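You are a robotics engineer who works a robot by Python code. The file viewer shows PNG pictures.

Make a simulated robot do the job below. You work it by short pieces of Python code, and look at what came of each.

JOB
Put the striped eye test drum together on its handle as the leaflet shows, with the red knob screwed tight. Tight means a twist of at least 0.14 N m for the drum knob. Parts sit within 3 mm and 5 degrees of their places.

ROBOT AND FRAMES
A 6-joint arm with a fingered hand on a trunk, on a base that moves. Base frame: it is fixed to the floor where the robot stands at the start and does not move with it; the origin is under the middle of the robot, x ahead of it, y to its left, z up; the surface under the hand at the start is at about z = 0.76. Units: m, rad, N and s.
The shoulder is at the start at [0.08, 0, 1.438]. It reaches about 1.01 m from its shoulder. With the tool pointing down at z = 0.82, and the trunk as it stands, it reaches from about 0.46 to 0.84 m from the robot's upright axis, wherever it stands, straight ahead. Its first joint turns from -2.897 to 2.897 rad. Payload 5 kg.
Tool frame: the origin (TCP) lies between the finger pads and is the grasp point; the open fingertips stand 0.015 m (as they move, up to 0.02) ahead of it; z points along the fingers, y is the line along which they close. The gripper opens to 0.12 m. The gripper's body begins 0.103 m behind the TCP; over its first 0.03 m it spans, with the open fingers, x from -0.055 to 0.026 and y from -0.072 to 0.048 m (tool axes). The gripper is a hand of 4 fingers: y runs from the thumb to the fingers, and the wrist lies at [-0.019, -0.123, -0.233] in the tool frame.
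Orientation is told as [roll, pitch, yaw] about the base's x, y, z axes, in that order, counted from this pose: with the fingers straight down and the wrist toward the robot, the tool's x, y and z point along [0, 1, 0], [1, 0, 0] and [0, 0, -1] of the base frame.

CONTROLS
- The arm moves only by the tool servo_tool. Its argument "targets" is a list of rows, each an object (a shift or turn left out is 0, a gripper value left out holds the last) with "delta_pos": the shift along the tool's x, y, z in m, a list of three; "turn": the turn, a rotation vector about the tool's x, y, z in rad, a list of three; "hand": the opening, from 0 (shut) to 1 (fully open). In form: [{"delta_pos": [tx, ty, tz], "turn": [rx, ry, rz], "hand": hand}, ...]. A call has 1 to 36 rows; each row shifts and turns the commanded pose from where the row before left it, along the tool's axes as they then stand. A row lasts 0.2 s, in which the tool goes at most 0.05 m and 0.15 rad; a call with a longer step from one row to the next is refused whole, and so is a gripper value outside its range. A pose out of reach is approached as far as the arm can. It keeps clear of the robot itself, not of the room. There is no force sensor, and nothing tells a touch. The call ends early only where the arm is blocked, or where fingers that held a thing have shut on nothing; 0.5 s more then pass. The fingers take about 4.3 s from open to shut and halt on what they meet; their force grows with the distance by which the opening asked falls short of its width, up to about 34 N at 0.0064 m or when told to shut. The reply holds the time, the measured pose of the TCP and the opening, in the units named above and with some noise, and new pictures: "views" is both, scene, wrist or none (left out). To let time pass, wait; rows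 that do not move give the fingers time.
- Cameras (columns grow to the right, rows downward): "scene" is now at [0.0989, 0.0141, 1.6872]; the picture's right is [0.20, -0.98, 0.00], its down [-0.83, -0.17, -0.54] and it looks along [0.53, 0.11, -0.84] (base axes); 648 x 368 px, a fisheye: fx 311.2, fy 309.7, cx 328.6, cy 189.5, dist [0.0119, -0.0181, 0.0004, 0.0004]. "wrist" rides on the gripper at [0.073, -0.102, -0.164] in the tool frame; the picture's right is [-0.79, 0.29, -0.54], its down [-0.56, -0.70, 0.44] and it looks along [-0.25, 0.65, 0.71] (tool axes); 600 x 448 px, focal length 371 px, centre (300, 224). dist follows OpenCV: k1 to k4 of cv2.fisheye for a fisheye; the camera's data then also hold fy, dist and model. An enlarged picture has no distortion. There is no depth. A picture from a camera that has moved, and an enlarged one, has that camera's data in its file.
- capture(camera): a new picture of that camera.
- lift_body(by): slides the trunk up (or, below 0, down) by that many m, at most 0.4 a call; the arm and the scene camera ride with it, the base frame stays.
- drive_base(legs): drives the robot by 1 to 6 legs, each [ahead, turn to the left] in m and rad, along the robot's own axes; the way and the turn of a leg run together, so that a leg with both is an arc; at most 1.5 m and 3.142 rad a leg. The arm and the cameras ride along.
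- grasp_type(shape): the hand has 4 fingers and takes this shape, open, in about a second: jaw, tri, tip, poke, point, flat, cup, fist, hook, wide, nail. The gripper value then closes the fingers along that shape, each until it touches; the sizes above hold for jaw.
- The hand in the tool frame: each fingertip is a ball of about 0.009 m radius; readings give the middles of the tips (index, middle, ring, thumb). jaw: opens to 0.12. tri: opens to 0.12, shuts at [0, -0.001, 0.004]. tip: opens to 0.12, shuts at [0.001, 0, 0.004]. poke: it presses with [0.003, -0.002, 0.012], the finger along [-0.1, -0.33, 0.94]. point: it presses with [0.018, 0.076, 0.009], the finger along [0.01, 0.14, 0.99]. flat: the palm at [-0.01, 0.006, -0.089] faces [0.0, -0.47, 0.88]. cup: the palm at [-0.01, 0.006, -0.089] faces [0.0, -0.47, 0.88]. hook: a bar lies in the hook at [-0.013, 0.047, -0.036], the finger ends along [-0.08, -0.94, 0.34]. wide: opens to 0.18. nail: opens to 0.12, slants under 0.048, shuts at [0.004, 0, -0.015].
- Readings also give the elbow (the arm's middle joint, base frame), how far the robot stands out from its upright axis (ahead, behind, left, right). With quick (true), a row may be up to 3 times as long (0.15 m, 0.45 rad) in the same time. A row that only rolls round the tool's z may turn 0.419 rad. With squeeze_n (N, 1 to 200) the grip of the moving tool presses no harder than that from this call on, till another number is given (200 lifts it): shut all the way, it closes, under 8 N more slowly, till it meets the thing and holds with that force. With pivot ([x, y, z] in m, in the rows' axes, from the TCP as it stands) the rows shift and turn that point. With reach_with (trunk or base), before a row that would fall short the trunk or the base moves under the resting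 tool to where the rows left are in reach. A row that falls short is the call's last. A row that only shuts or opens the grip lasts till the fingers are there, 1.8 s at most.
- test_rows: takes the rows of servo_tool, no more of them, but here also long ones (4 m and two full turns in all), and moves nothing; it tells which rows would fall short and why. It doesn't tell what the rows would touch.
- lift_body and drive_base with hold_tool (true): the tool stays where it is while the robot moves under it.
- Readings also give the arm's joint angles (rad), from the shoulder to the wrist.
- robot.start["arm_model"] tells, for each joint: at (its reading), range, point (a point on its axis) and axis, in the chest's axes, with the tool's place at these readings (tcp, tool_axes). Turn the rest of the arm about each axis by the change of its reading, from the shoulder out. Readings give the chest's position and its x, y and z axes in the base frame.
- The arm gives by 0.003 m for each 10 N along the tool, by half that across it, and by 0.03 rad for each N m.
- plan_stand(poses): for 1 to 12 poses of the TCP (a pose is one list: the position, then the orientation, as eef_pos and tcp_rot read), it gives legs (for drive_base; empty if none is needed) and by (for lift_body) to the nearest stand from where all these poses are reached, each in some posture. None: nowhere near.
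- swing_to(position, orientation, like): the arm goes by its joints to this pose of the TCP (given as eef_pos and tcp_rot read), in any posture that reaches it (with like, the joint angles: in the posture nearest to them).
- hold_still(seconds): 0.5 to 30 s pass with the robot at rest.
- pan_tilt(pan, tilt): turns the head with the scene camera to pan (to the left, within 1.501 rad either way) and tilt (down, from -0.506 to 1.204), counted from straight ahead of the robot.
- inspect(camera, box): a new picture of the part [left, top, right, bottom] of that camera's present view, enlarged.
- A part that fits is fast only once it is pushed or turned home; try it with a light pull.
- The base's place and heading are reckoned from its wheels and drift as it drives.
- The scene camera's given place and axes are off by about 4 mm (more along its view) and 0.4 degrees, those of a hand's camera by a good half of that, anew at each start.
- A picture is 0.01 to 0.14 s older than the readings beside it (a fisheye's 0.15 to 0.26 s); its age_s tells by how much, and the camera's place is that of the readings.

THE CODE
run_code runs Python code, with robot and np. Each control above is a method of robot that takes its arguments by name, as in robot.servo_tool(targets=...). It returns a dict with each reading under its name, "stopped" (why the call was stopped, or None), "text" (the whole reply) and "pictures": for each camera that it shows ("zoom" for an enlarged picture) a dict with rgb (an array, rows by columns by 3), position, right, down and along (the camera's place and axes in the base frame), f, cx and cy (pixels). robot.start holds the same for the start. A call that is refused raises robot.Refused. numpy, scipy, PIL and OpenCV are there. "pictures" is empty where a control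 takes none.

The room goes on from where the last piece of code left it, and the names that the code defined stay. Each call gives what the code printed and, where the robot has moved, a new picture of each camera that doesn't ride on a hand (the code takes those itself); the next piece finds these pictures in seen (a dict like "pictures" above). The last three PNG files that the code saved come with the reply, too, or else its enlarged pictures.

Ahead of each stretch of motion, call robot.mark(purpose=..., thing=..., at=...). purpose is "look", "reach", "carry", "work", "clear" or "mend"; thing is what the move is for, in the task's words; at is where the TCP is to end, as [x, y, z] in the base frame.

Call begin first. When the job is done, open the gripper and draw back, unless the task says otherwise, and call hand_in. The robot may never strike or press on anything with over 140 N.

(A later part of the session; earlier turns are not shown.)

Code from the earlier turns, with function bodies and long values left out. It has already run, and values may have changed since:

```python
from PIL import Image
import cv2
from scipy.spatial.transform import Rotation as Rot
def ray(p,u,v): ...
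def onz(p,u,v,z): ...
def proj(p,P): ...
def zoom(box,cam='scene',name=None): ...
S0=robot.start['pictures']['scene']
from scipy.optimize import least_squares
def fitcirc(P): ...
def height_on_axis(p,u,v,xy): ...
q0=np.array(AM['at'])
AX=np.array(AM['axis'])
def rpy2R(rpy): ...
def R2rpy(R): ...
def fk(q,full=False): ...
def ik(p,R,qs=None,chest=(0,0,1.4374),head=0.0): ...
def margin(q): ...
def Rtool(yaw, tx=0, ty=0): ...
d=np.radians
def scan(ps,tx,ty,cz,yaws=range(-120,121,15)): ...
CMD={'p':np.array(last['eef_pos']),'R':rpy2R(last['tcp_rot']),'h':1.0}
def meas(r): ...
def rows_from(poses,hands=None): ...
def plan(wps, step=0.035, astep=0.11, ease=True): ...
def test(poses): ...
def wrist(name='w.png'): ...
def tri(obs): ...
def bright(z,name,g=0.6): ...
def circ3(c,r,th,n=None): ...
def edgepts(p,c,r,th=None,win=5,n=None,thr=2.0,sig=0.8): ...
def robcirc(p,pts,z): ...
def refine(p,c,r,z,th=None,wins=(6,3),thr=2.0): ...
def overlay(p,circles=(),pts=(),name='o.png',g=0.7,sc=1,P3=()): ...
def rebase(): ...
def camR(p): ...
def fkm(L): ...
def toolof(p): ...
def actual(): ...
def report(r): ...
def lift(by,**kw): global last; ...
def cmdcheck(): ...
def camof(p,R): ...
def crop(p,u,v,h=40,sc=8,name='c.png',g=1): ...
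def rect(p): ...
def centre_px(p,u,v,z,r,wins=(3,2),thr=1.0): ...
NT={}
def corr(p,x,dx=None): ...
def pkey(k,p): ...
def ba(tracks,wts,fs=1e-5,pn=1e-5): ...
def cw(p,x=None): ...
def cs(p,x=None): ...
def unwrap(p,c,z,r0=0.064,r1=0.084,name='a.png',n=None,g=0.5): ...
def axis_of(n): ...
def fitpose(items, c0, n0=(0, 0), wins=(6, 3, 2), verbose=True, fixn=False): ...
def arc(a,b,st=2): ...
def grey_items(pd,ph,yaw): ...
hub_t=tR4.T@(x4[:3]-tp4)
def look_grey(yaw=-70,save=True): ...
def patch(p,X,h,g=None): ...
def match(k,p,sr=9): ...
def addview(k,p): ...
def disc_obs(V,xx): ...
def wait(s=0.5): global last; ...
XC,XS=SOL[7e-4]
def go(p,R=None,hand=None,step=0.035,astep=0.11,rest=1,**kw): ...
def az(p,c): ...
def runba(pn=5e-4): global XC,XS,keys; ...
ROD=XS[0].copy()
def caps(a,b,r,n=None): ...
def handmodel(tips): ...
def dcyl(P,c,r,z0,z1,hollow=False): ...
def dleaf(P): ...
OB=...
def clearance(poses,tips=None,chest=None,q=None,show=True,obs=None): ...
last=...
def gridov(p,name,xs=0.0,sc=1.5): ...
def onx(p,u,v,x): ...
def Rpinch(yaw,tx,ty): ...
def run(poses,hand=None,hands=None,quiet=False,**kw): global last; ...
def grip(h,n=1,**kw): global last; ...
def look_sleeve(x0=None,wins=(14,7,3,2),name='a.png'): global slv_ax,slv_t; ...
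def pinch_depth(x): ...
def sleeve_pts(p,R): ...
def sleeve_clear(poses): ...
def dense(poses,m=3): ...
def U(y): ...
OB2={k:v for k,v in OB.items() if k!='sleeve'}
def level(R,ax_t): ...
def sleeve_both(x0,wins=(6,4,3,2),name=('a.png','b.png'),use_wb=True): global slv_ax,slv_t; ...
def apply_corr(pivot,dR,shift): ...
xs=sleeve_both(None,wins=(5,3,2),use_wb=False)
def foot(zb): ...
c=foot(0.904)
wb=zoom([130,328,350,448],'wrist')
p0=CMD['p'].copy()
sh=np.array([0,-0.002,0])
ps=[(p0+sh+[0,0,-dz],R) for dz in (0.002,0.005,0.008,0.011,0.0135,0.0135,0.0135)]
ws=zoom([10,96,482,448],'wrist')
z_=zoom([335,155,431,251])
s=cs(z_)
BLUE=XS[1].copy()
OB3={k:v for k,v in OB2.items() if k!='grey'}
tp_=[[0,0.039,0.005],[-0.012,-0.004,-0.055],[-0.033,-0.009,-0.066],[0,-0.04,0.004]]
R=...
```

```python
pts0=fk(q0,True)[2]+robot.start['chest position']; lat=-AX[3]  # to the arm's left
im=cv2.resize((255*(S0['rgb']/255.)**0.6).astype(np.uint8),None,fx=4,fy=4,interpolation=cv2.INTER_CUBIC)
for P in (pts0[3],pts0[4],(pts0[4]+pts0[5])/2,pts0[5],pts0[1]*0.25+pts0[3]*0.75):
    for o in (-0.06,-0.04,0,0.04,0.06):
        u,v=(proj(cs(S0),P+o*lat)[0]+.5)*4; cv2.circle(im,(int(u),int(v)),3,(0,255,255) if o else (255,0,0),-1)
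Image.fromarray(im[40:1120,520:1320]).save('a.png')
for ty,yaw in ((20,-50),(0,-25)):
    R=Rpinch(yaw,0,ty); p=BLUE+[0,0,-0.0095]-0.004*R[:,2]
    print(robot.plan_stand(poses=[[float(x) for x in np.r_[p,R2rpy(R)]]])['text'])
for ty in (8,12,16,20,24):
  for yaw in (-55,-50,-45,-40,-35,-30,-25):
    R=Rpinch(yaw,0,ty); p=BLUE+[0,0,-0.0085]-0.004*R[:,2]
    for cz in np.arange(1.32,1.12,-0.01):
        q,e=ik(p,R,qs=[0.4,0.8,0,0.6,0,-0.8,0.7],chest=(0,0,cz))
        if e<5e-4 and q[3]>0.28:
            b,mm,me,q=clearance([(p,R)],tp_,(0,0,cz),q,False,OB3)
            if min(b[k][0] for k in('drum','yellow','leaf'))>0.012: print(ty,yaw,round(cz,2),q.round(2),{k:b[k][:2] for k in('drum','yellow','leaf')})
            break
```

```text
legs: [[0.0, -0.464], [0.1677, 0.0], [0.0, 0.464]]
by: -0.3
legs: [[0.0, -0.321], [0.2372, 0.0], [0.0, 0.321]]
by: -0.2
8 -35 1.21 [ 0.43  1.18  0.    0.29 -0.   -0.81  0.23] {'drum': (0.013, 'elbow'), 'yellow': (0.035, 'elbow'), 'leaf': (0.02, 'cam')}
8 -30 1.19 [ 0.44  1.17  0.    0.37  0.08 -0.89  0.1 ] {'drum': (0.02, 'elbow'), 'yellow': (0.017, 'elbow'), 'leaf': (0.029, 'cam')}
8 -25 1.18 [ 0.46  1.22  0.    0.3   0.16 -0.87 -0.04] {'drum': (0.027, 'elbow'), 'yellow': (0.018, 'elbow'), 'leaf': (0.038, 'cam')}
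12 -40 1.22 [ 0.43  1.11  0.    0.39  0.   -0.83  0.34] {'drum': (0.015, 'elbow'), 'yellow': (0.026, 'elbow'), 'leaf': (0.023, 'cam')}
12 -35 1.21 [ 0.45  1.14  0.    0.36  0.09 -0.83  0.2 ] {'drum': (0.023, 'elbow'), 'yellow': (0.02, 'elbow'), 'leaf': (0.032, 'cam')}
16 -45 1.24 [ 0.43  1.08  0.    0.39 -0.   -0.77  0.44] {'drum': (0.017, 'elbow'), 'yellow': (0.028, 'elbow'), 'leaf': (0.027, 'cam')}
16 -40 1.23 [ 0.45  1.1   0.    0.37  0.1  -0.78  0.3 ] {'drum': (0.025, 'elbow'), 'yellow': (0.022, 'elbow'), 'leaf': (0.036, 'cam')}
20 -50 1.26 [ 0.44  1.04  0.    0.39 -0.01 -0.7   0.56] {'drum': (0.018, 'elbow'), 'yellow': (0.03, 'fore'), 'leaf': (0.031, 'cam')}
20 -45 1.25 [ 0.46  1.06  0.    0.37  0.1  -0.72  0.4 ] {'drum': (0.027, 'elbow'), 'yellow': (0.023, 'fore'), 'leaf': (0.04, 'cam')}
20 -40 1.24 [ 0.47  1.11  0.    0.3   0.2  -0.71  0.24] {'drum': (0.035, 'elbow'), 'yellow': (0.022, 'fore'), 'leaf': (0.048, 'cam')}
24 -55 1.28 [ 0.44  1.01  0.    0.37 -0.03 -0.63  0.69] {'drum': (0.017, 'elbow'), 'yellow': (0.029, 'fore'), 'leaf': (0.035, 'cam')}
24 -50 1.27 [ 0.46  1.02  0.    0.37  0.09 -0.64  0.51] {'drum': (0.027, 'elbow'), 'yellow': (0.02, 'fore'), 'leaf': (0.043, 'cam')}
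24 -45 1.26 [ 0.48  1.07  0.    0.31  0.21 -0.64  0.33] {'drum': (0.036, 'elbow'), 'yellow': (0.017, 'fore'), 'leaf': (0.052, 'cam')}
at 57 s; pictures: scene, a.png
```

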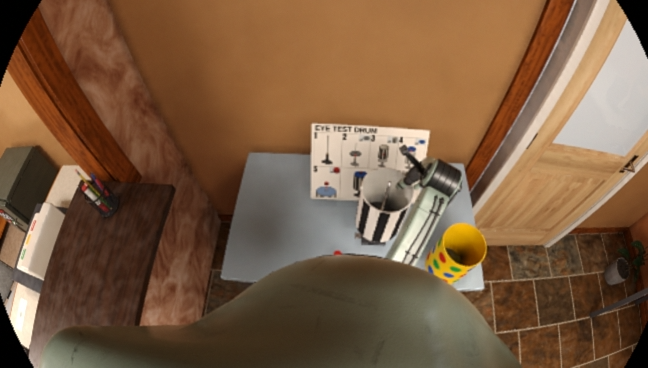

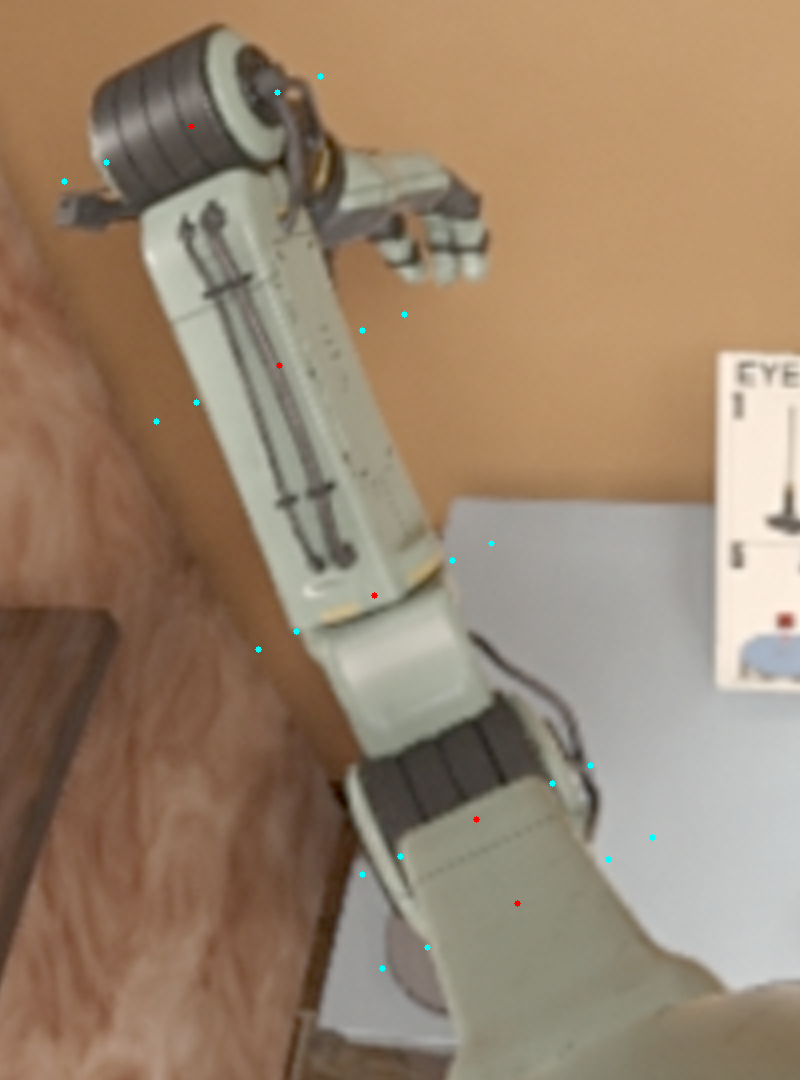

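```python
def clearance(poses,tips=None,chest=None,q=None,show=True,obs=None):
    H=handmodel(tips or last['fingertips']); chest=np.array(last['chest position'] if chest is None else chest); q=np.array(last['joint angles']) if q is None else q
    best={}; mm=9; me=0
    for i,(p,R) in enumerate(poses):
        q,e=ik(p,R,q,chest); mm=min(mm,margin(q)); me=max(me,e); pts=fk(q,True)[2]+chest
        S={k:np.c_[p+v[:,:3]@R.T,v[:,3]] for k,v in H.items()}
        S['fore']=caps(pts[4],pts[5],0.043); S['elbow']=np.r_[caps(pts[3],pts[4],0.046),[[*pts[3],0.075]]]; S['upper']=caps(pts[1],pts[3],0.055)
        for on,f in (obs or OB).items():
            for k,v in S.items():
                dd=(f(v[:,:3])-v[:,3]).min()
                if dd<best.get(on,(9,))[0]: best[on]=(round(float(dd),3),k,i)
    if show: print('margin',round(mm,2),'ikerr',round(me,4),best)
    return best,mm,me,q
Rb=Rpinch(-50,0,22); GB=BLUE+[0,0,-0.0085]-0.004*Rb[:,2]; preB=GB-0.08*Rb[:,2]
OB4=dict(OB3); OB4['drum']=lambda P:dcyl(P,ROD,0.074,0.889,1.093,True)
p0=CMD['p'].copy(); R=CMD['R']
psb=plan([(p0+[0.002,-0.004,0.05],R),(p0+[0.05,-0.06,0.092],Rpinch(-38,5,25)),(preB+[0,0,0.30],Rb)])
print(len(psb)); b,mm,me,q=clearance(dense(psb),obs=OB4); clearance(dense(psb)[9:],[[0.008,0.05,0.004],[-0.014,0.05,0.004],[-0.036,0.05,0],[0,-0.05,0.003]],obs=OB4); test(psb)
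for dz in (0.2,0.1,0.05,0):
    clearance([(preB+[0,0,dz],Rb)],tp_,(0,0,1.255+dz),q,obs=OB3)
b,mm,me,q2=clearance([(preB+(GB-preB)*t,Rb) for t in np.linspace(0,1,6)],tp_,(0,0,1.255),q,obs=OB3); print(q,q2)
```

```text
13
margin 0.4 ikerr 0.0 {'rod': (0.02, 'thumb', 1), 'yellow': (0.16, 'ring', 0), 'leaf': (0.17, 'index', 26), 'wall': (0.095, 'index', 38), 'table': (0.274, 'ring', 0), 'drum': (0.009, 'thumb', 4), 'blue': (0.344, 'ring', 0)}
margin 0.4 ikerr 0.0 {'rod': (0.038, 'thumb', 0), 'yellow': (0.197, 'ring', 0), 'leaf': (0.168, 'index', 14), 'wall': (0.09, 'index', 29), 'table': (0.336, 'ring', 0), 'drum': (0.037, 'thumb', 0), 'blue': (0.362, 'ring', 16)}
every row is in reach
fingertips at the last pose, as now bent (base frame): [[0.87, -0.358, 1.162], [0.854, -0.371, 1.154], [0.837, -0.385, 1.15], [0.832, -0.326, 1.161]]
margin 0.83 ikerr 0.0 {'rod': (0.153, 'elbow', 0), 'yellow': (0.217, 'elbow', 0), 'leaf': (0.128, 'thumb', 0), 'wall': (0.098, 'index', 0), 'table': (0.285, 'thumb', 0), 'drum': (0.119, 'elbow', 0), 'blue': (0.275, 'thumb', 0)}
margin 0.83 ikerr 0.0 {'rod': (0.128, 'elbow', 0), 'yellow': (0.12, 'elbow', 0), 'leaf': (0.104, 'thumb', 0), 'wall': (0.098, 'index', 0), 'table': (0.185, 'thumb', 0), 'drum': (0.061, 'elbow', 0), 'blue': (0.175, 'thumb', 0)}
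margin 0.83 ikerr 0.0 {'rod': (0.128, 'elbow', 0), 'yellow': (0.073, 'elbow', 0), 'leaf': (0.098, 'thumb', 0), 'wall': (0.098, 'index', 0), 'table': (0.135, 'thumb', 0), 'drum': (0.057, 'elbow', 0), 'blue': (0.125, 'thumb', 0)}
margin 0.83 ikerr 0.0 {'rod': (0.128, 'elbow', 0), 'yellow': (0.03, 'elbow', 0), 'leaf': (0.093, 'thumb', 0), 'wall': (0.098, 'index', 0), 'table': (0.085, 'thumb', 0), 'drum': (0.057, 'elbow', 0), 'blue': (0.075, 'thumb', 0)}
margin 0.43 ikerr 0.0 {'rod': (0.11, 'elbow', 5), 'yellow': (0.023, 'fore', 4), 'leaf': (0.037, 'cam', 5), 'wall': (0.072, 'index', 5), 'table': (0.011, 'thumb', 5), 'drum': (0.038, 'elbow', 5), 'blue': (0.001, 'thumb', 5)}
[ 0.4847  0.9144  0.      0.8684  0.0568 -1.048   0.5082] [ 0.446   1.0031  0.      0.4695  0.0346 -0.7364  0.5396]
at 57 s; pictures: scene
```

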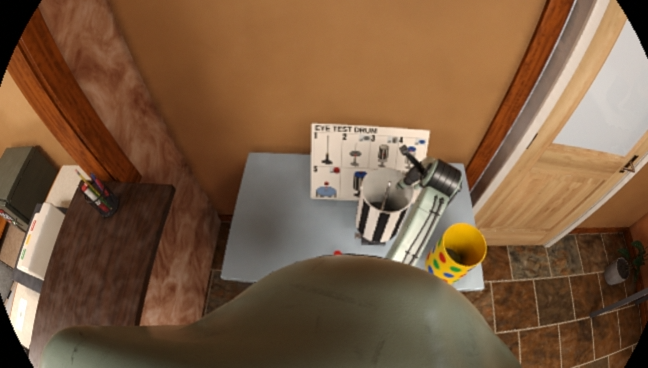

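```python
psb=plan([(p0+[0.002,-0.004,0.05],R),(p0+[0.05,-0.06,0.09],Rpinch(-38,5,25)),(preB+[0,0,0.294],Rb)])
robot.mark(purpose='reach',thing='blue top disc',at=[float(x) for x in GB])
r=run(psb,hands=[0.17]*4+[0.62]*(len(psb)-4))
last=robot.grasp_type(shape='tip'); CMD['h']=1.0; report(last)
DR1=zoom([335,155,431,251]); s=cs(DR1)
xs=fitpose([(s,0,0.075,arc(-90,90,1)),(s,-0.2,0.075,arc(100,250,1))],np.r_[ROD[:2],1.092],wins=(3,2))
YB=zoom([415,215,495,295])
if r['stopped'] is None:
    r=lift(-0.294); wait(0.5); cmdcheck()
    w=wrist('w.png')
    u,v=proj(cw(w),BLUE)[0]; wb=zoom([u-60,v-45,u+60,v+45],'wrist'); overlay(cw(wb),[(BLUE,0.015),(BLUE,0.0044)],name='a.png',g=0.5)
    zoom([350,60,560,270],name='b.png')
```

```text
t 59.5 stopped None pos [ 0.8463 -0.3461  1.1593] err mm [-0.6  1.1  2.7] rot err deg [-0.03  0.2   0.27] w 0.1122
  q [0.487, 0.913, 0.0, 0.866, 0.061, -1.047, 0.503] chest [0.0001, -0.0009, 1.5551] tips [[0.0074, 0.0635, 0.0052], [-0.0138, 0.0648, 0.0049], [-0.036, 0.065, 0.0017], [0.0008, -0.0654, 0.0037]]
t 60.4 stopped None pos [ 0.8452 -0.346   1.1582] err mm [-1.8  1.2  1.6] rot err deg [-0.12  0.04  0.15] w 0.1159
  q [0.487, 0.909, 0.0, 0.869, 0.058, -1.045, 0.504] chest [-0.0002, -0.0007, 1.5552] tips [[0.0016, 0.0639, 0.0045], [-0.0121, -0.0034, -0.0539], [-0.033, -0.0085, -0.0597], [-0.0002, -0.0695, 0.0015]]
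c [ 0.5693 -0.0579  1.094 ] tilt deg [-0.05 -0.36] res mm [(180, np.float64(-0.007), np.float64(0.026)), (149, np.float64(0.001), np.float64(0.13))]
t 64.2 stopped None pos [ 0.8464 -0.347   0.8655] err mm [-0.6  0.3  2.6] rot err deg [-0.05  0.05  0.18] w 0.1159
  q [0.487, 0.911, 0.0, 0.869, 0.059, -1.045, 0.504] chest [-0.0001, -0.0002, 1.2615] tips [[0.0016, 0.0639, 0.0045], [-0.0114, -0.0044, -0.0555], [-0.0331, -0.0082, -0.0658], [-0.0002, -0.0695, 0.0015]]
t 64.8 stopped None pos [ 0.8454 -0.3468  0.8657] err mm [-1.5  0.5  2.8] rot err deg [-0.18  0.05  0.13] w 0.1159
  q [0.487, 0.911, 0.0, 0.867, 0.058, -1.044, 0.504] chest [0.0, -0.0002, 1.2615] tips [[0.0016, 0.0639, 0.0045], [-0.0114, -0.0044, -0.0555], [-0.0331, -0.0082, -0.0658], [-0.0002, -0.0695, 0.0015]]
cmd offset mm [-1.3  0.4  1.9]
at 65 s; pictures: scene, w.png, a.png, b.png
```

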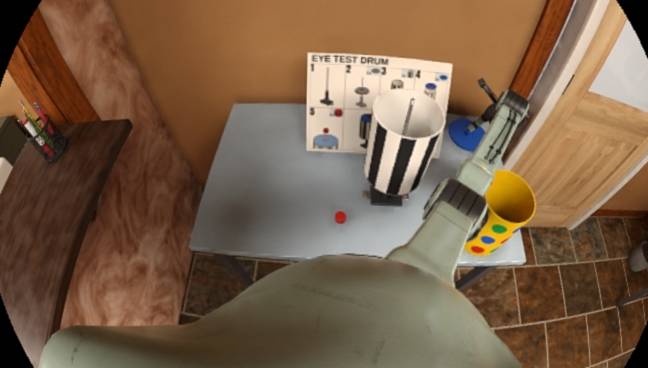

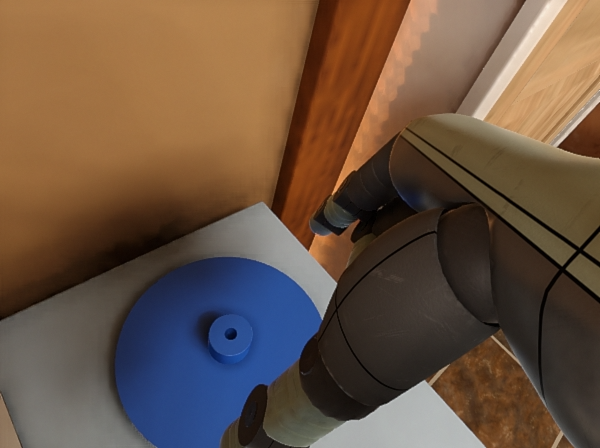

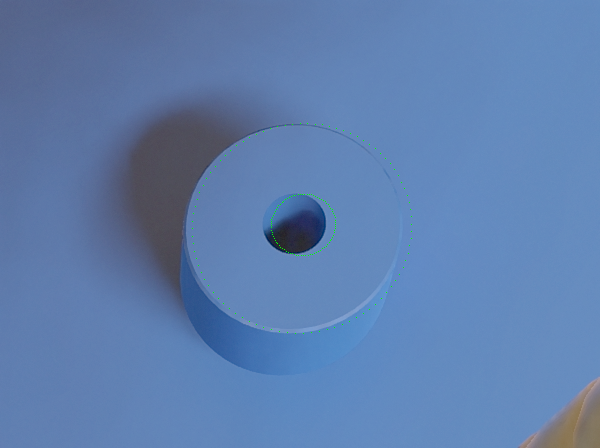

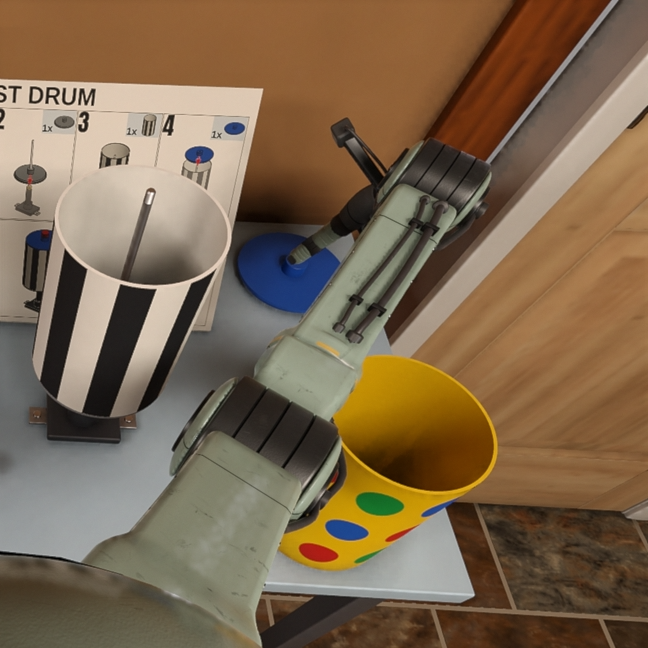

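```python
CMD['p']=CMD['p']+[-0.0013,0.0004,0.0019]
REF2=dict(leaf=zoom([300,45,455,165]),knob=zoom([326,202,356,232]),rod=zoom([396,85,426,115]),blue=zoom([440,105,495,160]))
addview('s',REF2['leaf'])
NT['blue'].append(('w',wb,*centre_px(wb,294,223,0.7932,0.0044)))
u,v=proj(cs(REF2['rod']),ROD)[0]; print('rod pred',u,v); NT['rod'].append(('s',REF2['rod'],*centre_px(REF2['rod'],u,v,ROD[2],0.003,wins=(3,2))))
runba(); ROD=XS[0].copy(); BLUE=XS[1].copy()
wbf=zoom([90,240,368,448],'wrist'); p=cw(wbf)
c,rr,e,_=refine(cw(wb),BLUE[:2],0.0044,BLUE[2],wins=(8,3,2)); print(c,rr); cB=c
for dz in (0.018,0.02,0.022):
    print(dz,refine(p,c,0.075,BLUE[2]-dz,th=arc(-50,110,1),wins=(8,4,2))[:3], np.linalg.norm(onz(cw(wb),283,375,BLUE[2]-dz)[:2]-c))
bright(REF2['blue'],'a.png',0.5); print(crop(REF2['knob'],324,324,80,4,'b.png'))
```

```text
added 62
   [294.1 223. ] 4.37 0.007
rod pred 336.5507149622771 320.48157215999345
   [338.1 319.1] 2.92 0.037
== 0.0005 rms 0.2804740185707987 
scene [  -3.2    0.6    2.    -1.     2.    -6.1   -0.  -873.7] 
wrist [  -0.9   -1.9   -3.9   -0.3   -0.8    3.3   -0.  -509.3] [  1.2   1.2   1.5   0.9   1.5   2.    0.  131.8]
rod [ 0.571  -0.0571  1.1262] [0.02 0.05 0.16 0.28 0.17 0.02 0.06]
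blue [ 0.8709 -0.3257  0.7936] [0.02 0.06 0.12 0.19 0.   0.03 0.11 0.05 0.02]
grey [0.4108 0.3459 0.7955] [0.   0.01 0.01 0.01]
cornFR [ 0.9936 -0.4235  0.7624] [0.1  0.15 0.13 0.28]
discE [ 0.5691 -0.0554  1.1374] [0.16 0.36]
[ 0.8711 -0.3256] 0.004318066128193989
0.018 (array([ 0.8713, -0.3257]), np.float64(0.07479785572829602), np.float64(2.098134343465896e-06)) 0.014765355418994567
0.02 (array([ 0.872 , -0.3261]), np.float64(0.07535960914027046), np.float64(1.6259182035530118e-06)) 0.014115201632404444
0.022 (array([ 0.8726, -0.3266]), np.float64(0.07591532937026188), np.float64(1.628769868457225e-06)) 0.013466047832402293
(244, 244, 4)
at 65 s; pictures: a.png, b.png
```

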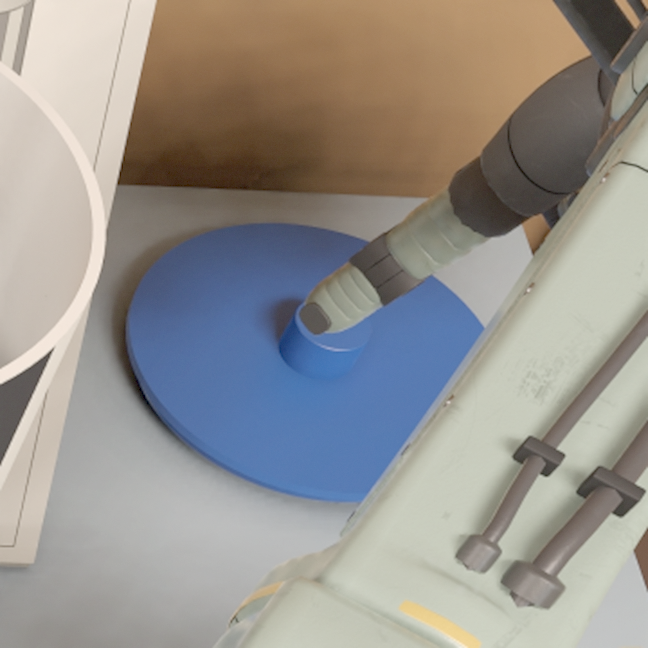

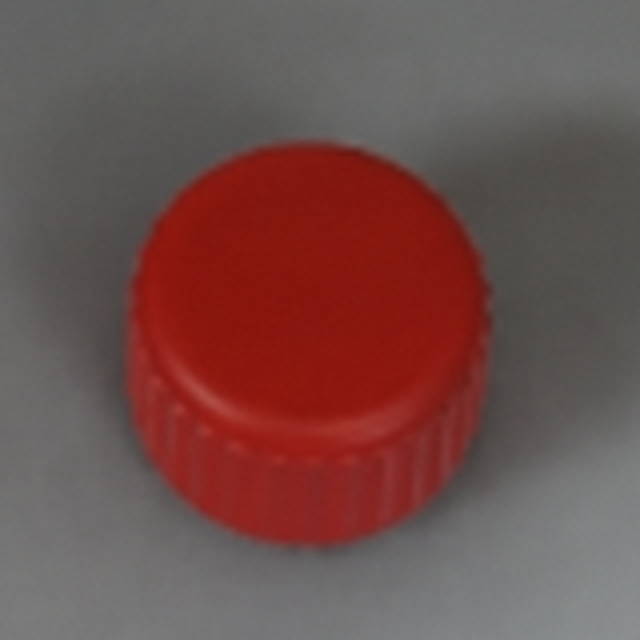

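```python
GB=np.r_[cB,0.7868]-Rb@np.array([0.0003,-0.0005,0.004])
ps=plan([(GB,Rb)],step=0.013); clearance(ps,tp_,obs=OB3); t=test(ps)
if 'every row is in reach' in t['text']:
    r=run(ps+[ps[-1]],hand=0.42)
    wb2=zoom([222,245,362,350],'wrist'); tp,tR=toolof(wb2)
    c,rr,e,_=refine(cw(wb2),cB,0.00432,BLUE[2],wins=(8,3,2)); print(c,rr)
    T=[tp+tR@np.array(t) for t in last['fingertips']]; print('tips mid',(T[0]+T[3])/2,T[0][2],T[3][2])
    overlay(cw(wb2),[(np.r_[c,BLUE[2]],0.015)],P3=T,name='a.png',g=0.5)
    zoom([350,60,560,270],name='b.png')
```

```text
margin 0.41 ikerr 0.0 {'rod': (0.11, 'elbow', 8), 'yellow': (0.026, 'fore', 4), 'leaf': (0.037, 'cam', 8), 'wall': (0.072, 'index', 8), 'table': (0.013, 'thumb', 8), 'drum': (0.038, 'elbow', 8), 'blue': (0.003, 'thumb', 8)}
every row is in reach
fingertips at the last pose, as now bent (base frame): [[0.914, -0.374, 0.787], [0.844, -0.344, 0.838], [0.823, -0.356, 0.84], [0.826, -0.273, 0.789]]
t 67.1 stopped None pos [ 0.8697 -0.3277  0.7918] err mm [-0.4 -0.6  1.4] rot err deg [-0.11  0.07  0.12] w 0.0498
  q [0.445, 1.012, 0.0, 0.438, 0.035, -0.714, 0.538] chest [0.0, -0.0003, 1.2615] tips [[0.0003, 0.0333, 0.0054], [-0.0127, -0.0048, -0.0548], [-0.0322, -0.0084, -0.0653], [0.0004, -0.0345, 0.0033]]
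[ 0.8716 -0.3263] 0.004345040610837126
tips mid [ 0.8708 -0.326   0.7879] 0.7869693822132988 0.7889084684093768
at 67 s; pictures: scene, a.png, b.png
```

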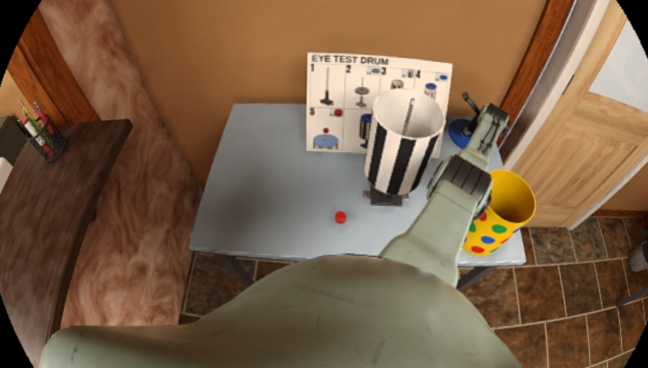

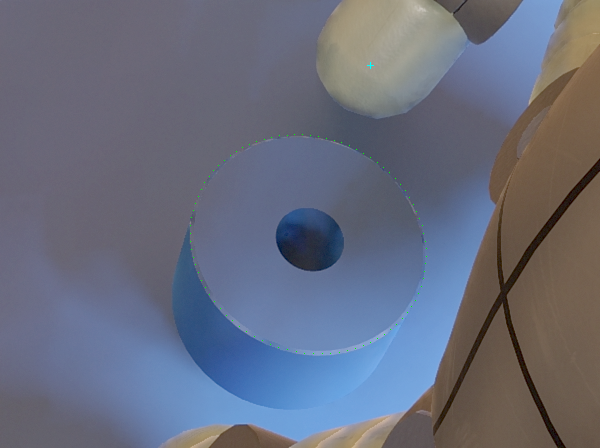

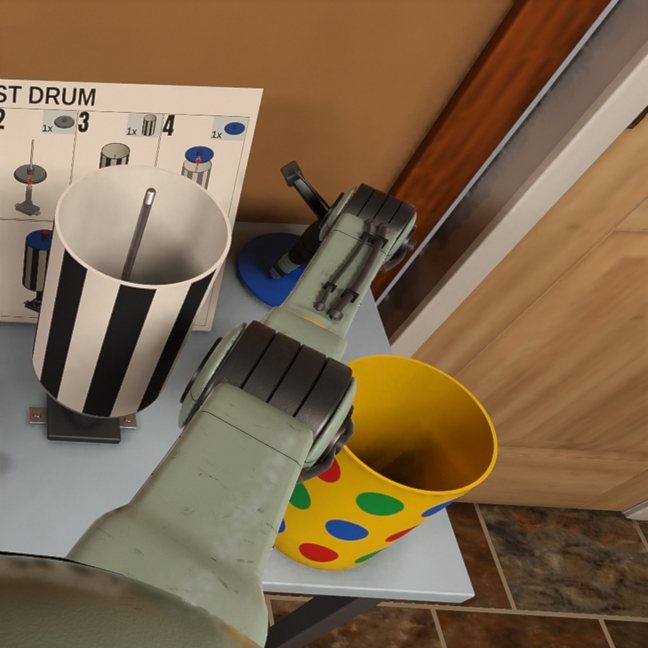

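```python
tgt=CMD['p']+[0.0005,0,-0.001]
r=run([(tgt,Rb),(tgt,Rb)],hands=[0.36,0.0],squeeze_n=20)
def blue_items(pd,ph,yaw):
    return [(ph,0,0.00434,arc(0,360,6)),(pd,-0.018,0.0749,np.r_[arc(yaw+8,yaw+95,1)]),(pd,-0.018-BF,0.0749,np.r_[arc(yaw+110,yaw+160,1),arc(yaw+240,yaw+258,1)])]
BF=0.003
V0=dict(disc=zoom([130,200,430,448],'wrist'),hub=zoom([242,260,342,335],'wrist'))
c,rr,e,_=refine(cw(V0['hub']),c,0.00434,BLUE[2],wins=(16,8,3,2)); print(c,rr)
p=cw(V0['disc']); Image.fromarray(np.vstack([unwrap(p,c,BLUE[2]-dz) for dz in (0.018,0.021,0.022)])).save('a.png'); bright(V0['disc'],'b.png',0.5)
```

```text
t 69.1 stopped None pos [ 0.8705 -0.3265  0.7874] err mm [-0.1  0.7 -1.9] rot err deg [-0.09  0.04  0.25] w 0.0254
  q [0.445, 1.026, 0.0, 0.405, 0.035, -0.696, 0.538] chest [0.0001, -0.0003, 1.2615] tips [[0.0012, 0.0207, 0.0052], [-0.0111, -0.0043, -0.0619], [-0.0331, -0.0083, -0.0703], [0.0003, -0.0218, 0.003]]
[ 0.8705 -0.3236] 0.004289454625909761
at 69 s; pictures: scene, a.png, b.png
```

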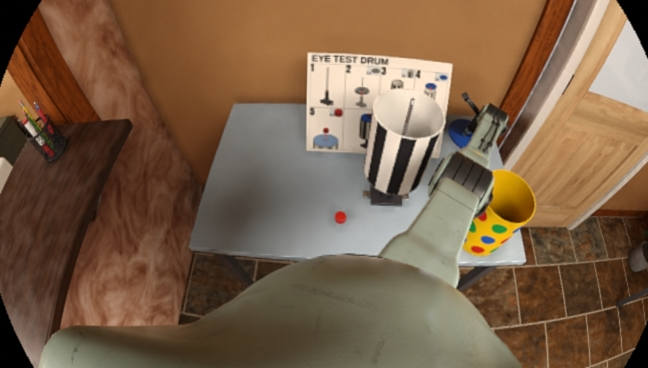

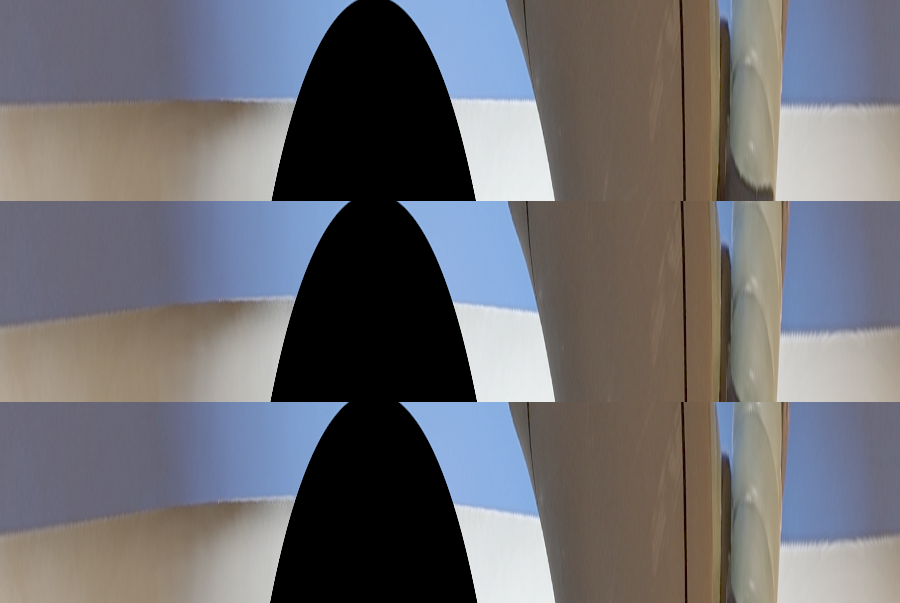

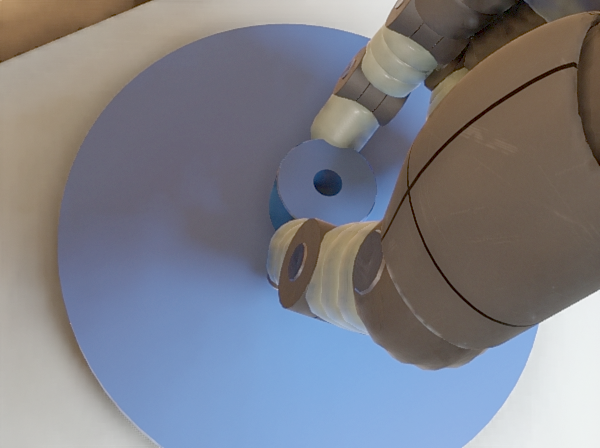

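```python
def blue_items(pd,ph,yaw,hole=True):
    it=[(pd,-0.018,0.0749,np.r_[arc(yaw+10,yaw+160,1),arc(yaw+238,yaw+256,1)])]
    it.append((ph,0,0.00434,arc(0,360,6)) if hole else (ph,0,0.0147,arc(yaw+20,yaw+80,3)))
    return it
def look_blue(save=True,hole=True,wins=(10,6,3,2),scene=False):
    global hub_t,hub_ax
    V=dict(disc=zoom([130,200,430,448],'wrist'),hub=zoom([242,260,342,335],'wrist'))
    tp,tR=toolof(V['disc']); yaw=np.degrees(np.arctan2(tR[1,1],tR[0,1])); a_=tR@hub_ax
    xx=fitpose(blue_items(cw(V['disc']),cw(V['hub']),yaw,hole),tp+tR@hub_t,(-a_[1],a_[0]),wins=wins); a_=axis_of(xx[3:])
    hub_t,hub_ax=tR.T@(xx[:3]-tp),tR.T@a_
    print('wrist: entry-rod mm',((xx[:3]-0.031*a_-ROD)*1000).round(2),'in tool',hub_t,hub_ax); V['x']=xx
    cl=[(xx[:3],.00435,xx[3:]),(xx[:3]-.018*a_,.0749,xx[3:])]
    if save: overlay(cw(V['disc']),cl,name='a.png',g=0.55)
    if scene:
        sc=robot.capture(camera='scene')['pictures']['scene']; u,v=proj(cs(sc),xx[:3]-0.02*a_)[0]
        V['scene']=zoom([u-36,v-32,u+36,v+40]); overlay(cs(V['scene']),cl,P3=[ROD],name='b.png',sc=1.4)
    return V
tp,tR=actual(); hub_t=tR.T@(np.r_[c,BLUE[2]]-tp); hub_ax=tR.T@np.array([0,0,1.])
V=look_blue(False)
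robot.mark(purpose='carry',thing='blue top disc',at=[0.570,-0.059,1.111])
r=lift(0.297)
e=cmdcheck(); CMD['p']=CMD['p']+e
V=look_blue()
```

```text
c [ 0.8712 -0.3245  0.7915] tilt deg [-0.12 -0.27] res mm [(168, np.float64(0.002), np.float64(0.003)), (60, np.float64(-0.011), np.float64(0.012))]
wrist: entry-rod mm [ 300.39 -267.48 -365.64] in tool [ 0.0032 -0.001  -0.0031] [ 0.3712 -0.0038 -0.9285]
t 73.6 stopped None pos [ 0.8714 -0.3269  1.0863] err mm [ 0.8  0.2 -0.4] rot err deg [-0.13  0.12  0.2 ] w 0.0248
  q [0.445, 1.023, 0.0, 0.414, 0.035, -0.7, 0.536] chest [0.0005, -0.0013, 1.5588] tips [[0.0012, 0.0207, 0.0052], [-0.0116, -0.0027, -0.0696], [-0.0322, -0.0051, -0.0781], [0.0008, -0.0222, 0.0027]]
cmd offset mm [ 0.4  0.2 -0.2]
c [ 0.8723 -0.3249  1.0902] tilt deg [ 0.65 -0.46] res mm [(168, np.float64(0.0), np.float64(0.055)), (60, np.float64(0.007), np.float64(0.008))]
wrist: entry-rod mm [ 301.59 -267.47  -66.94] in tool [ 0.0033 -0.0009 -0.0029] [ 0.3593  0.0039 -0.9332]
at 74 s; pictures: scene, a.png
```

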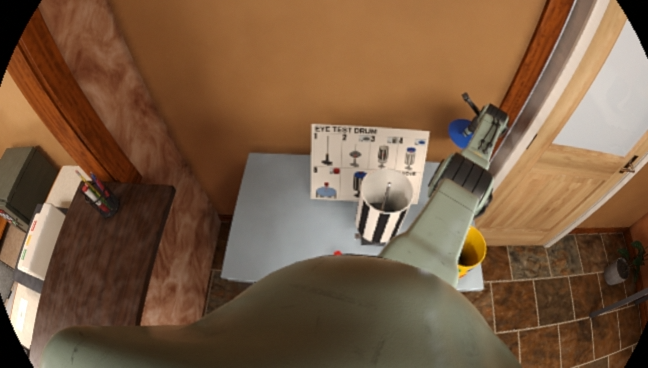

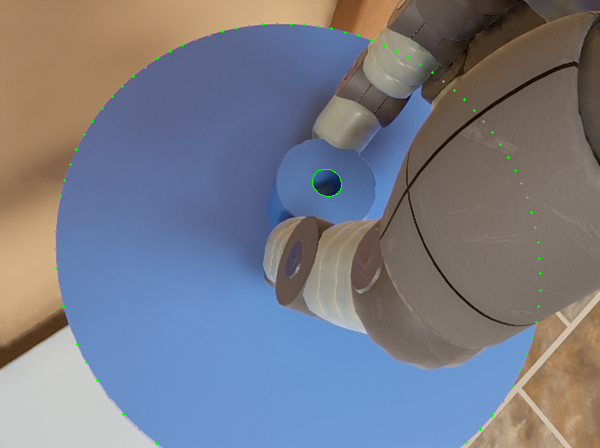

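```python
RD=level(Rpinch(-28,0,22),hub_ax); ent_t=hub_t-0.031*hub_ax
pD=ROD+[0,0,0.008]-RD@ent_t; print(pD)
ps=plan([([0.76,-0.235,1.155],level(Rpinch(-42,0,22),hub_ax)),(pD+[0.035,-0.032,0.007],RD),(pD,RD)])
b,mm,me,q=clearance(ps,obs=OB3); t=test(ps)
dmin=min((OB3['rod'](circ3(p+R@ent_t,r_,arc(0,360,6))).min()) for p,R in dense(ps) for r_ in (0.075,0.06,0.04,0.02)); print(dmin)
if 'every row is in reach' in t['text'] and dmin>0.006 and b['drum'][0]>0.02:
    r=run(ps+[ps[-1]]*3)
    V=look_blue(scene=True)
```

```text
[ 0.5709 -0.0594  1.1613]
margin 0.3 ikerr 0.0 {'rod': (0.025, 'thumb', 12), 'yellow': (0.242, 'ring', 8), 'leaf': (0.118, 'thumb', 0), 'wall': (0.077, 'index', 0), 'table': (0.316, 'index', 0), 'drum': (0.054, 'index', 13), 'blue': (0.306, 'index', 0)}
every row is in reach
fingertips at the last pose, as now bent (base frame): [[0.59, -0.066, 1.157], [0.551, -0.089, 1.221], [0.538, -0.11, 1.221], [0.552, -0.048, 1.158]]
0.011255889812731122
t 77.2 stopped None pos [ 0.5714 -0.0603  1.161 ] err mm [ 0.5 -0.9 -0.3] rot err deg [-0.08 -0.31  0.25] w 0.0248
  q [0.271, 0.098, 0.0, 2.26, 0.154, -1.635, 0.405] chest [0.0, -0.0011, 1.5588] tips [[0.0012, 0.0207, 0.0052], [-0.0116, -0.0027, -0.0696], [-0.0322, -0.0051, -0.0781], [-0.0004, -0.0221, 0.0035]]
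c [ 0.5714 -0.0584  1.1649] tilt deg [-0.22 -0.47] res mm [(168, np.float64(-0.002), np.float64(0.055)), (60, np.float64(-0.004), np.float64(0.017))]
wrist: entry-rod mm [ 0.67 -1.35  7.69] in tool [ 0.003  -0.0009 -0.0029] [ 0.3601  0.0003 -0.9329]
at 77 s; pictures: scene, a.png, b.png
```

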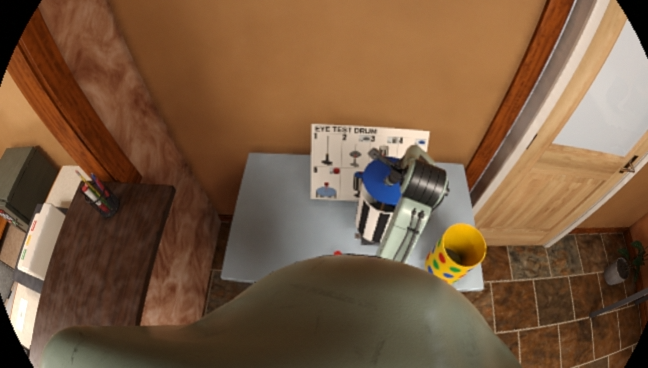

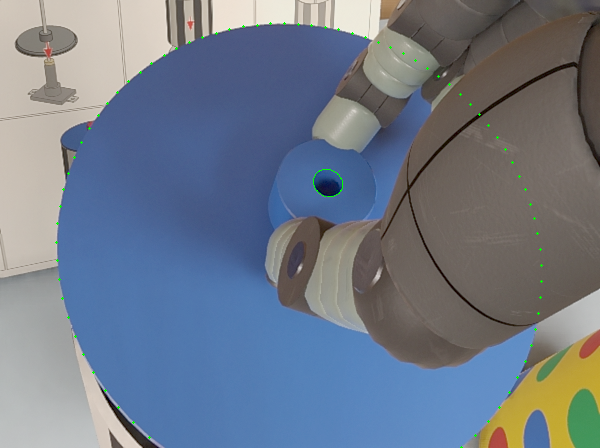

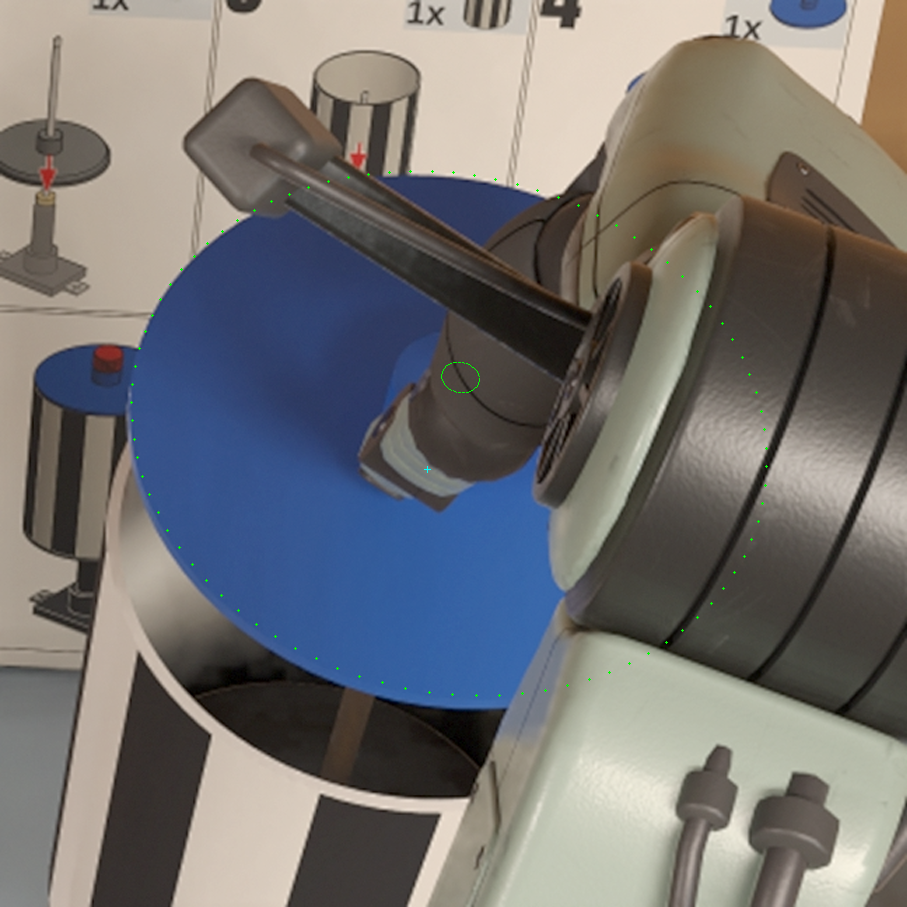

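```python
def blue_scene(V):
    xx=V['x']; p=cs(V['scene']); a_=axis_of(xx[3:]); c=xx[:3].copy()
    it=[(-0.018,0.0749,np.r_[arc(-25,5,1),arc(42,78,1)]),(-0.022,0.0749,arc(100,182,1))]
    for w_ in (6,3,2):
        E=[np.array([ray(p,u,v)[1] for u,v in edgepts(p,c+dz*a_,r_,th,w_,n=xx[3:])]) for dz,r_,th in it]
        def f(y):
            out=[]
            for (dz,r_,th),D in zip(it,E):
                cc=np.r_[y[:2],xx[2]]+dz*a_; o=p['position']; P=o+D*((cc-o)@a_/(D@a_))[:,None]; out.append(np.linalg.norm(P-cc,axis=1)-r_-y[2])
            return np.concatenate(out)
        s=least_squares(f,np.r_[c[:2],0],loss='cauchy',f_scale=2e-4,x_scale=1e-3); c[:2]=s.x[:2]
    print('scene entry-rod mm',((c-0.031*a_-ROD)*1000).round(2),'dr',s.x[2]*1000,np.median(abs(s.fun))*1000); return c
c=blue_scene(V); a_=axis_of(V['x'][3:])
off=((c+V['x'][:3])/2-0.031*a_-ROD); off[2]=0; print(off)
p0=CMD['p']-off; R=CMD['R']
r=run([(p0+[0,0,-dz],R) for dz in (0.002,0.0045,0.007,0.009,0.011,0.012,0.012)])
V=look_blue(scene=True); c=blue_scene(V)
```

```text
scene entry-rod mm [-0.64 -0.9   7.69] dr -0.03534145335899892 0.04773318173248291
[ 0.     -0.0011  0.    ]
t 78.6 stopped None pos [ 0.5705 -0.0593  1.1481] err mm [-0.3 -1.  -1.2] rot err deg [-0.01 -0.27  0.33] w 0.0248
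  q [0.271, 0.077, 0.0, 2.244, 0.155, -1.597, 0.4] chest [0.0003, -0.0009, 1.5588] tips [[0.0012, 0.0207, 0.0052], [-0.0116, -0.0027, -0.0696], [-0.0322, -0.0051, -0.0781], [-0.0004, -0.0221, 0.0035]]
c [ 0.5706 -0.0574  1.1519] tilt deg [ 0.16 -0.74] res mm [(167, np.float64(0.002), np.float64(0.055)), (60, np.float64(0.003), np.float64(0.031))]
wrist: entry-rod mm [-0.01 -0.18 -5.29] in tool [ 0.0029 -0.0008 -0.0029] [ 0.3532 -0.002  -0.9355]
scene entry-rod mm [ 0.91 -0.19 -5.29] dr 0.28453695179742966 0.07028658850454428
at 79 s; pictures: scene, a.png, b.png
```

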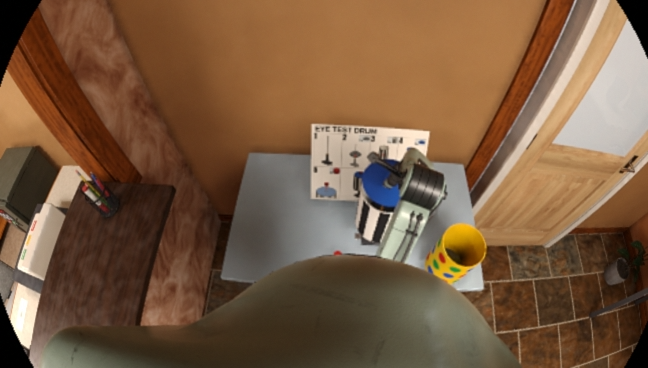

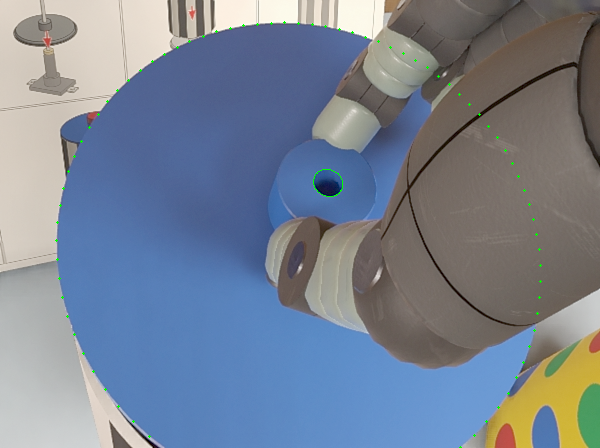

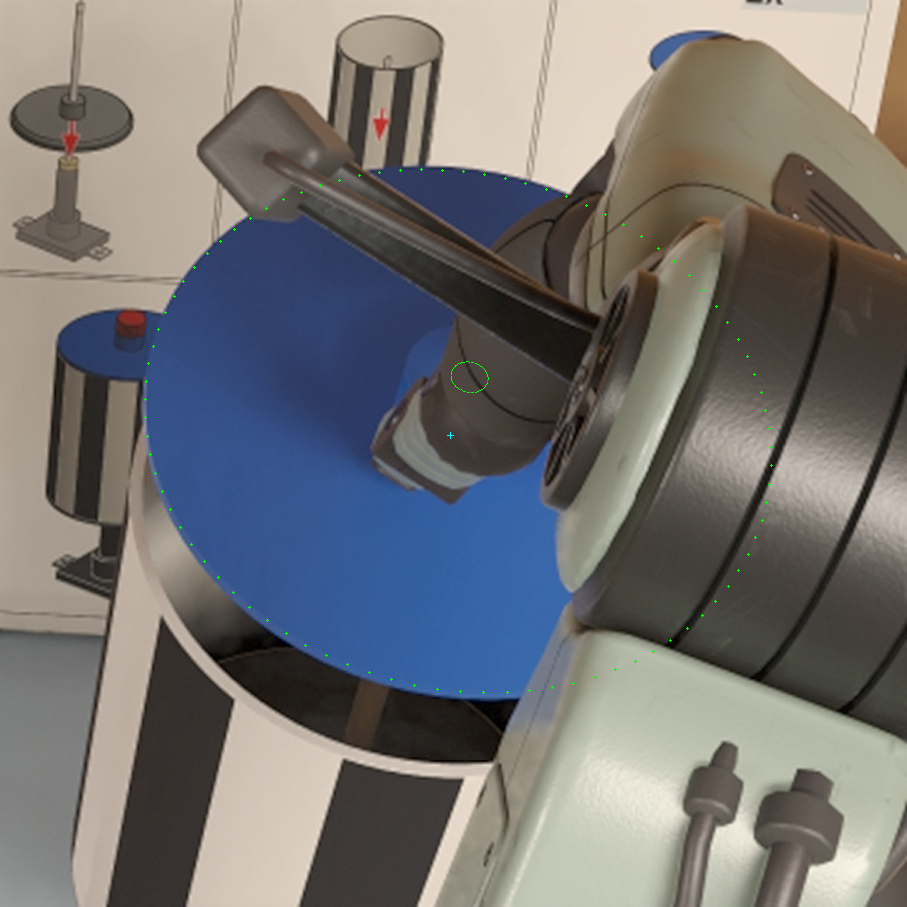

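```python
p0=CMD['p'].copy(); R=Rot.from_rotvec([0,d(0.4),0]).as_matrix()@CMD['R']
r=run([(p0+[0,0,-dz],R) for dz in (0.004,0.011,0.018,0.024,0.029,0.033,0.036,0.039,0.039)])
V=look_blue(scene=True,hole=False); bright(V['hub'],'c.png')
```

```text
t 80.5 stopped None pos [ 0.5714 -0.0584  1.1107] err mm [ 0.5 -0.1  0.4] rot err deg [-0.14 -0.31  0.39] w 0.0247
  q [0.267, 0.026, 0.0, 2.173, 0.15, -1.484, 0.382] chest [-0.0005, -0.0005, 1.5574] tips [[0.0012, 0.0207, 0.0052], [-0.0116, -0.0027, -0.0696], [-0.0322, -0.0051, -0.0781], [-0.0004, -0.0221, 0.0035]]
c [ 0.5717 -0.0566  1.1148] tilt deg [-0.06 -0.24] res mm [(164, np.float64(-0.001), np.float64(0.003)), (20, np.float64(0.0), np.float64(0.127))]
wrist: entry-rod mm [  0.8    0.53 -42.39] in tool [ 0.0031 -0.0006 -0.0032] [ 0.3556 -0.0005 -0.9347]
at 81 s; pictures: scene, a.png, b.png, c.png
```

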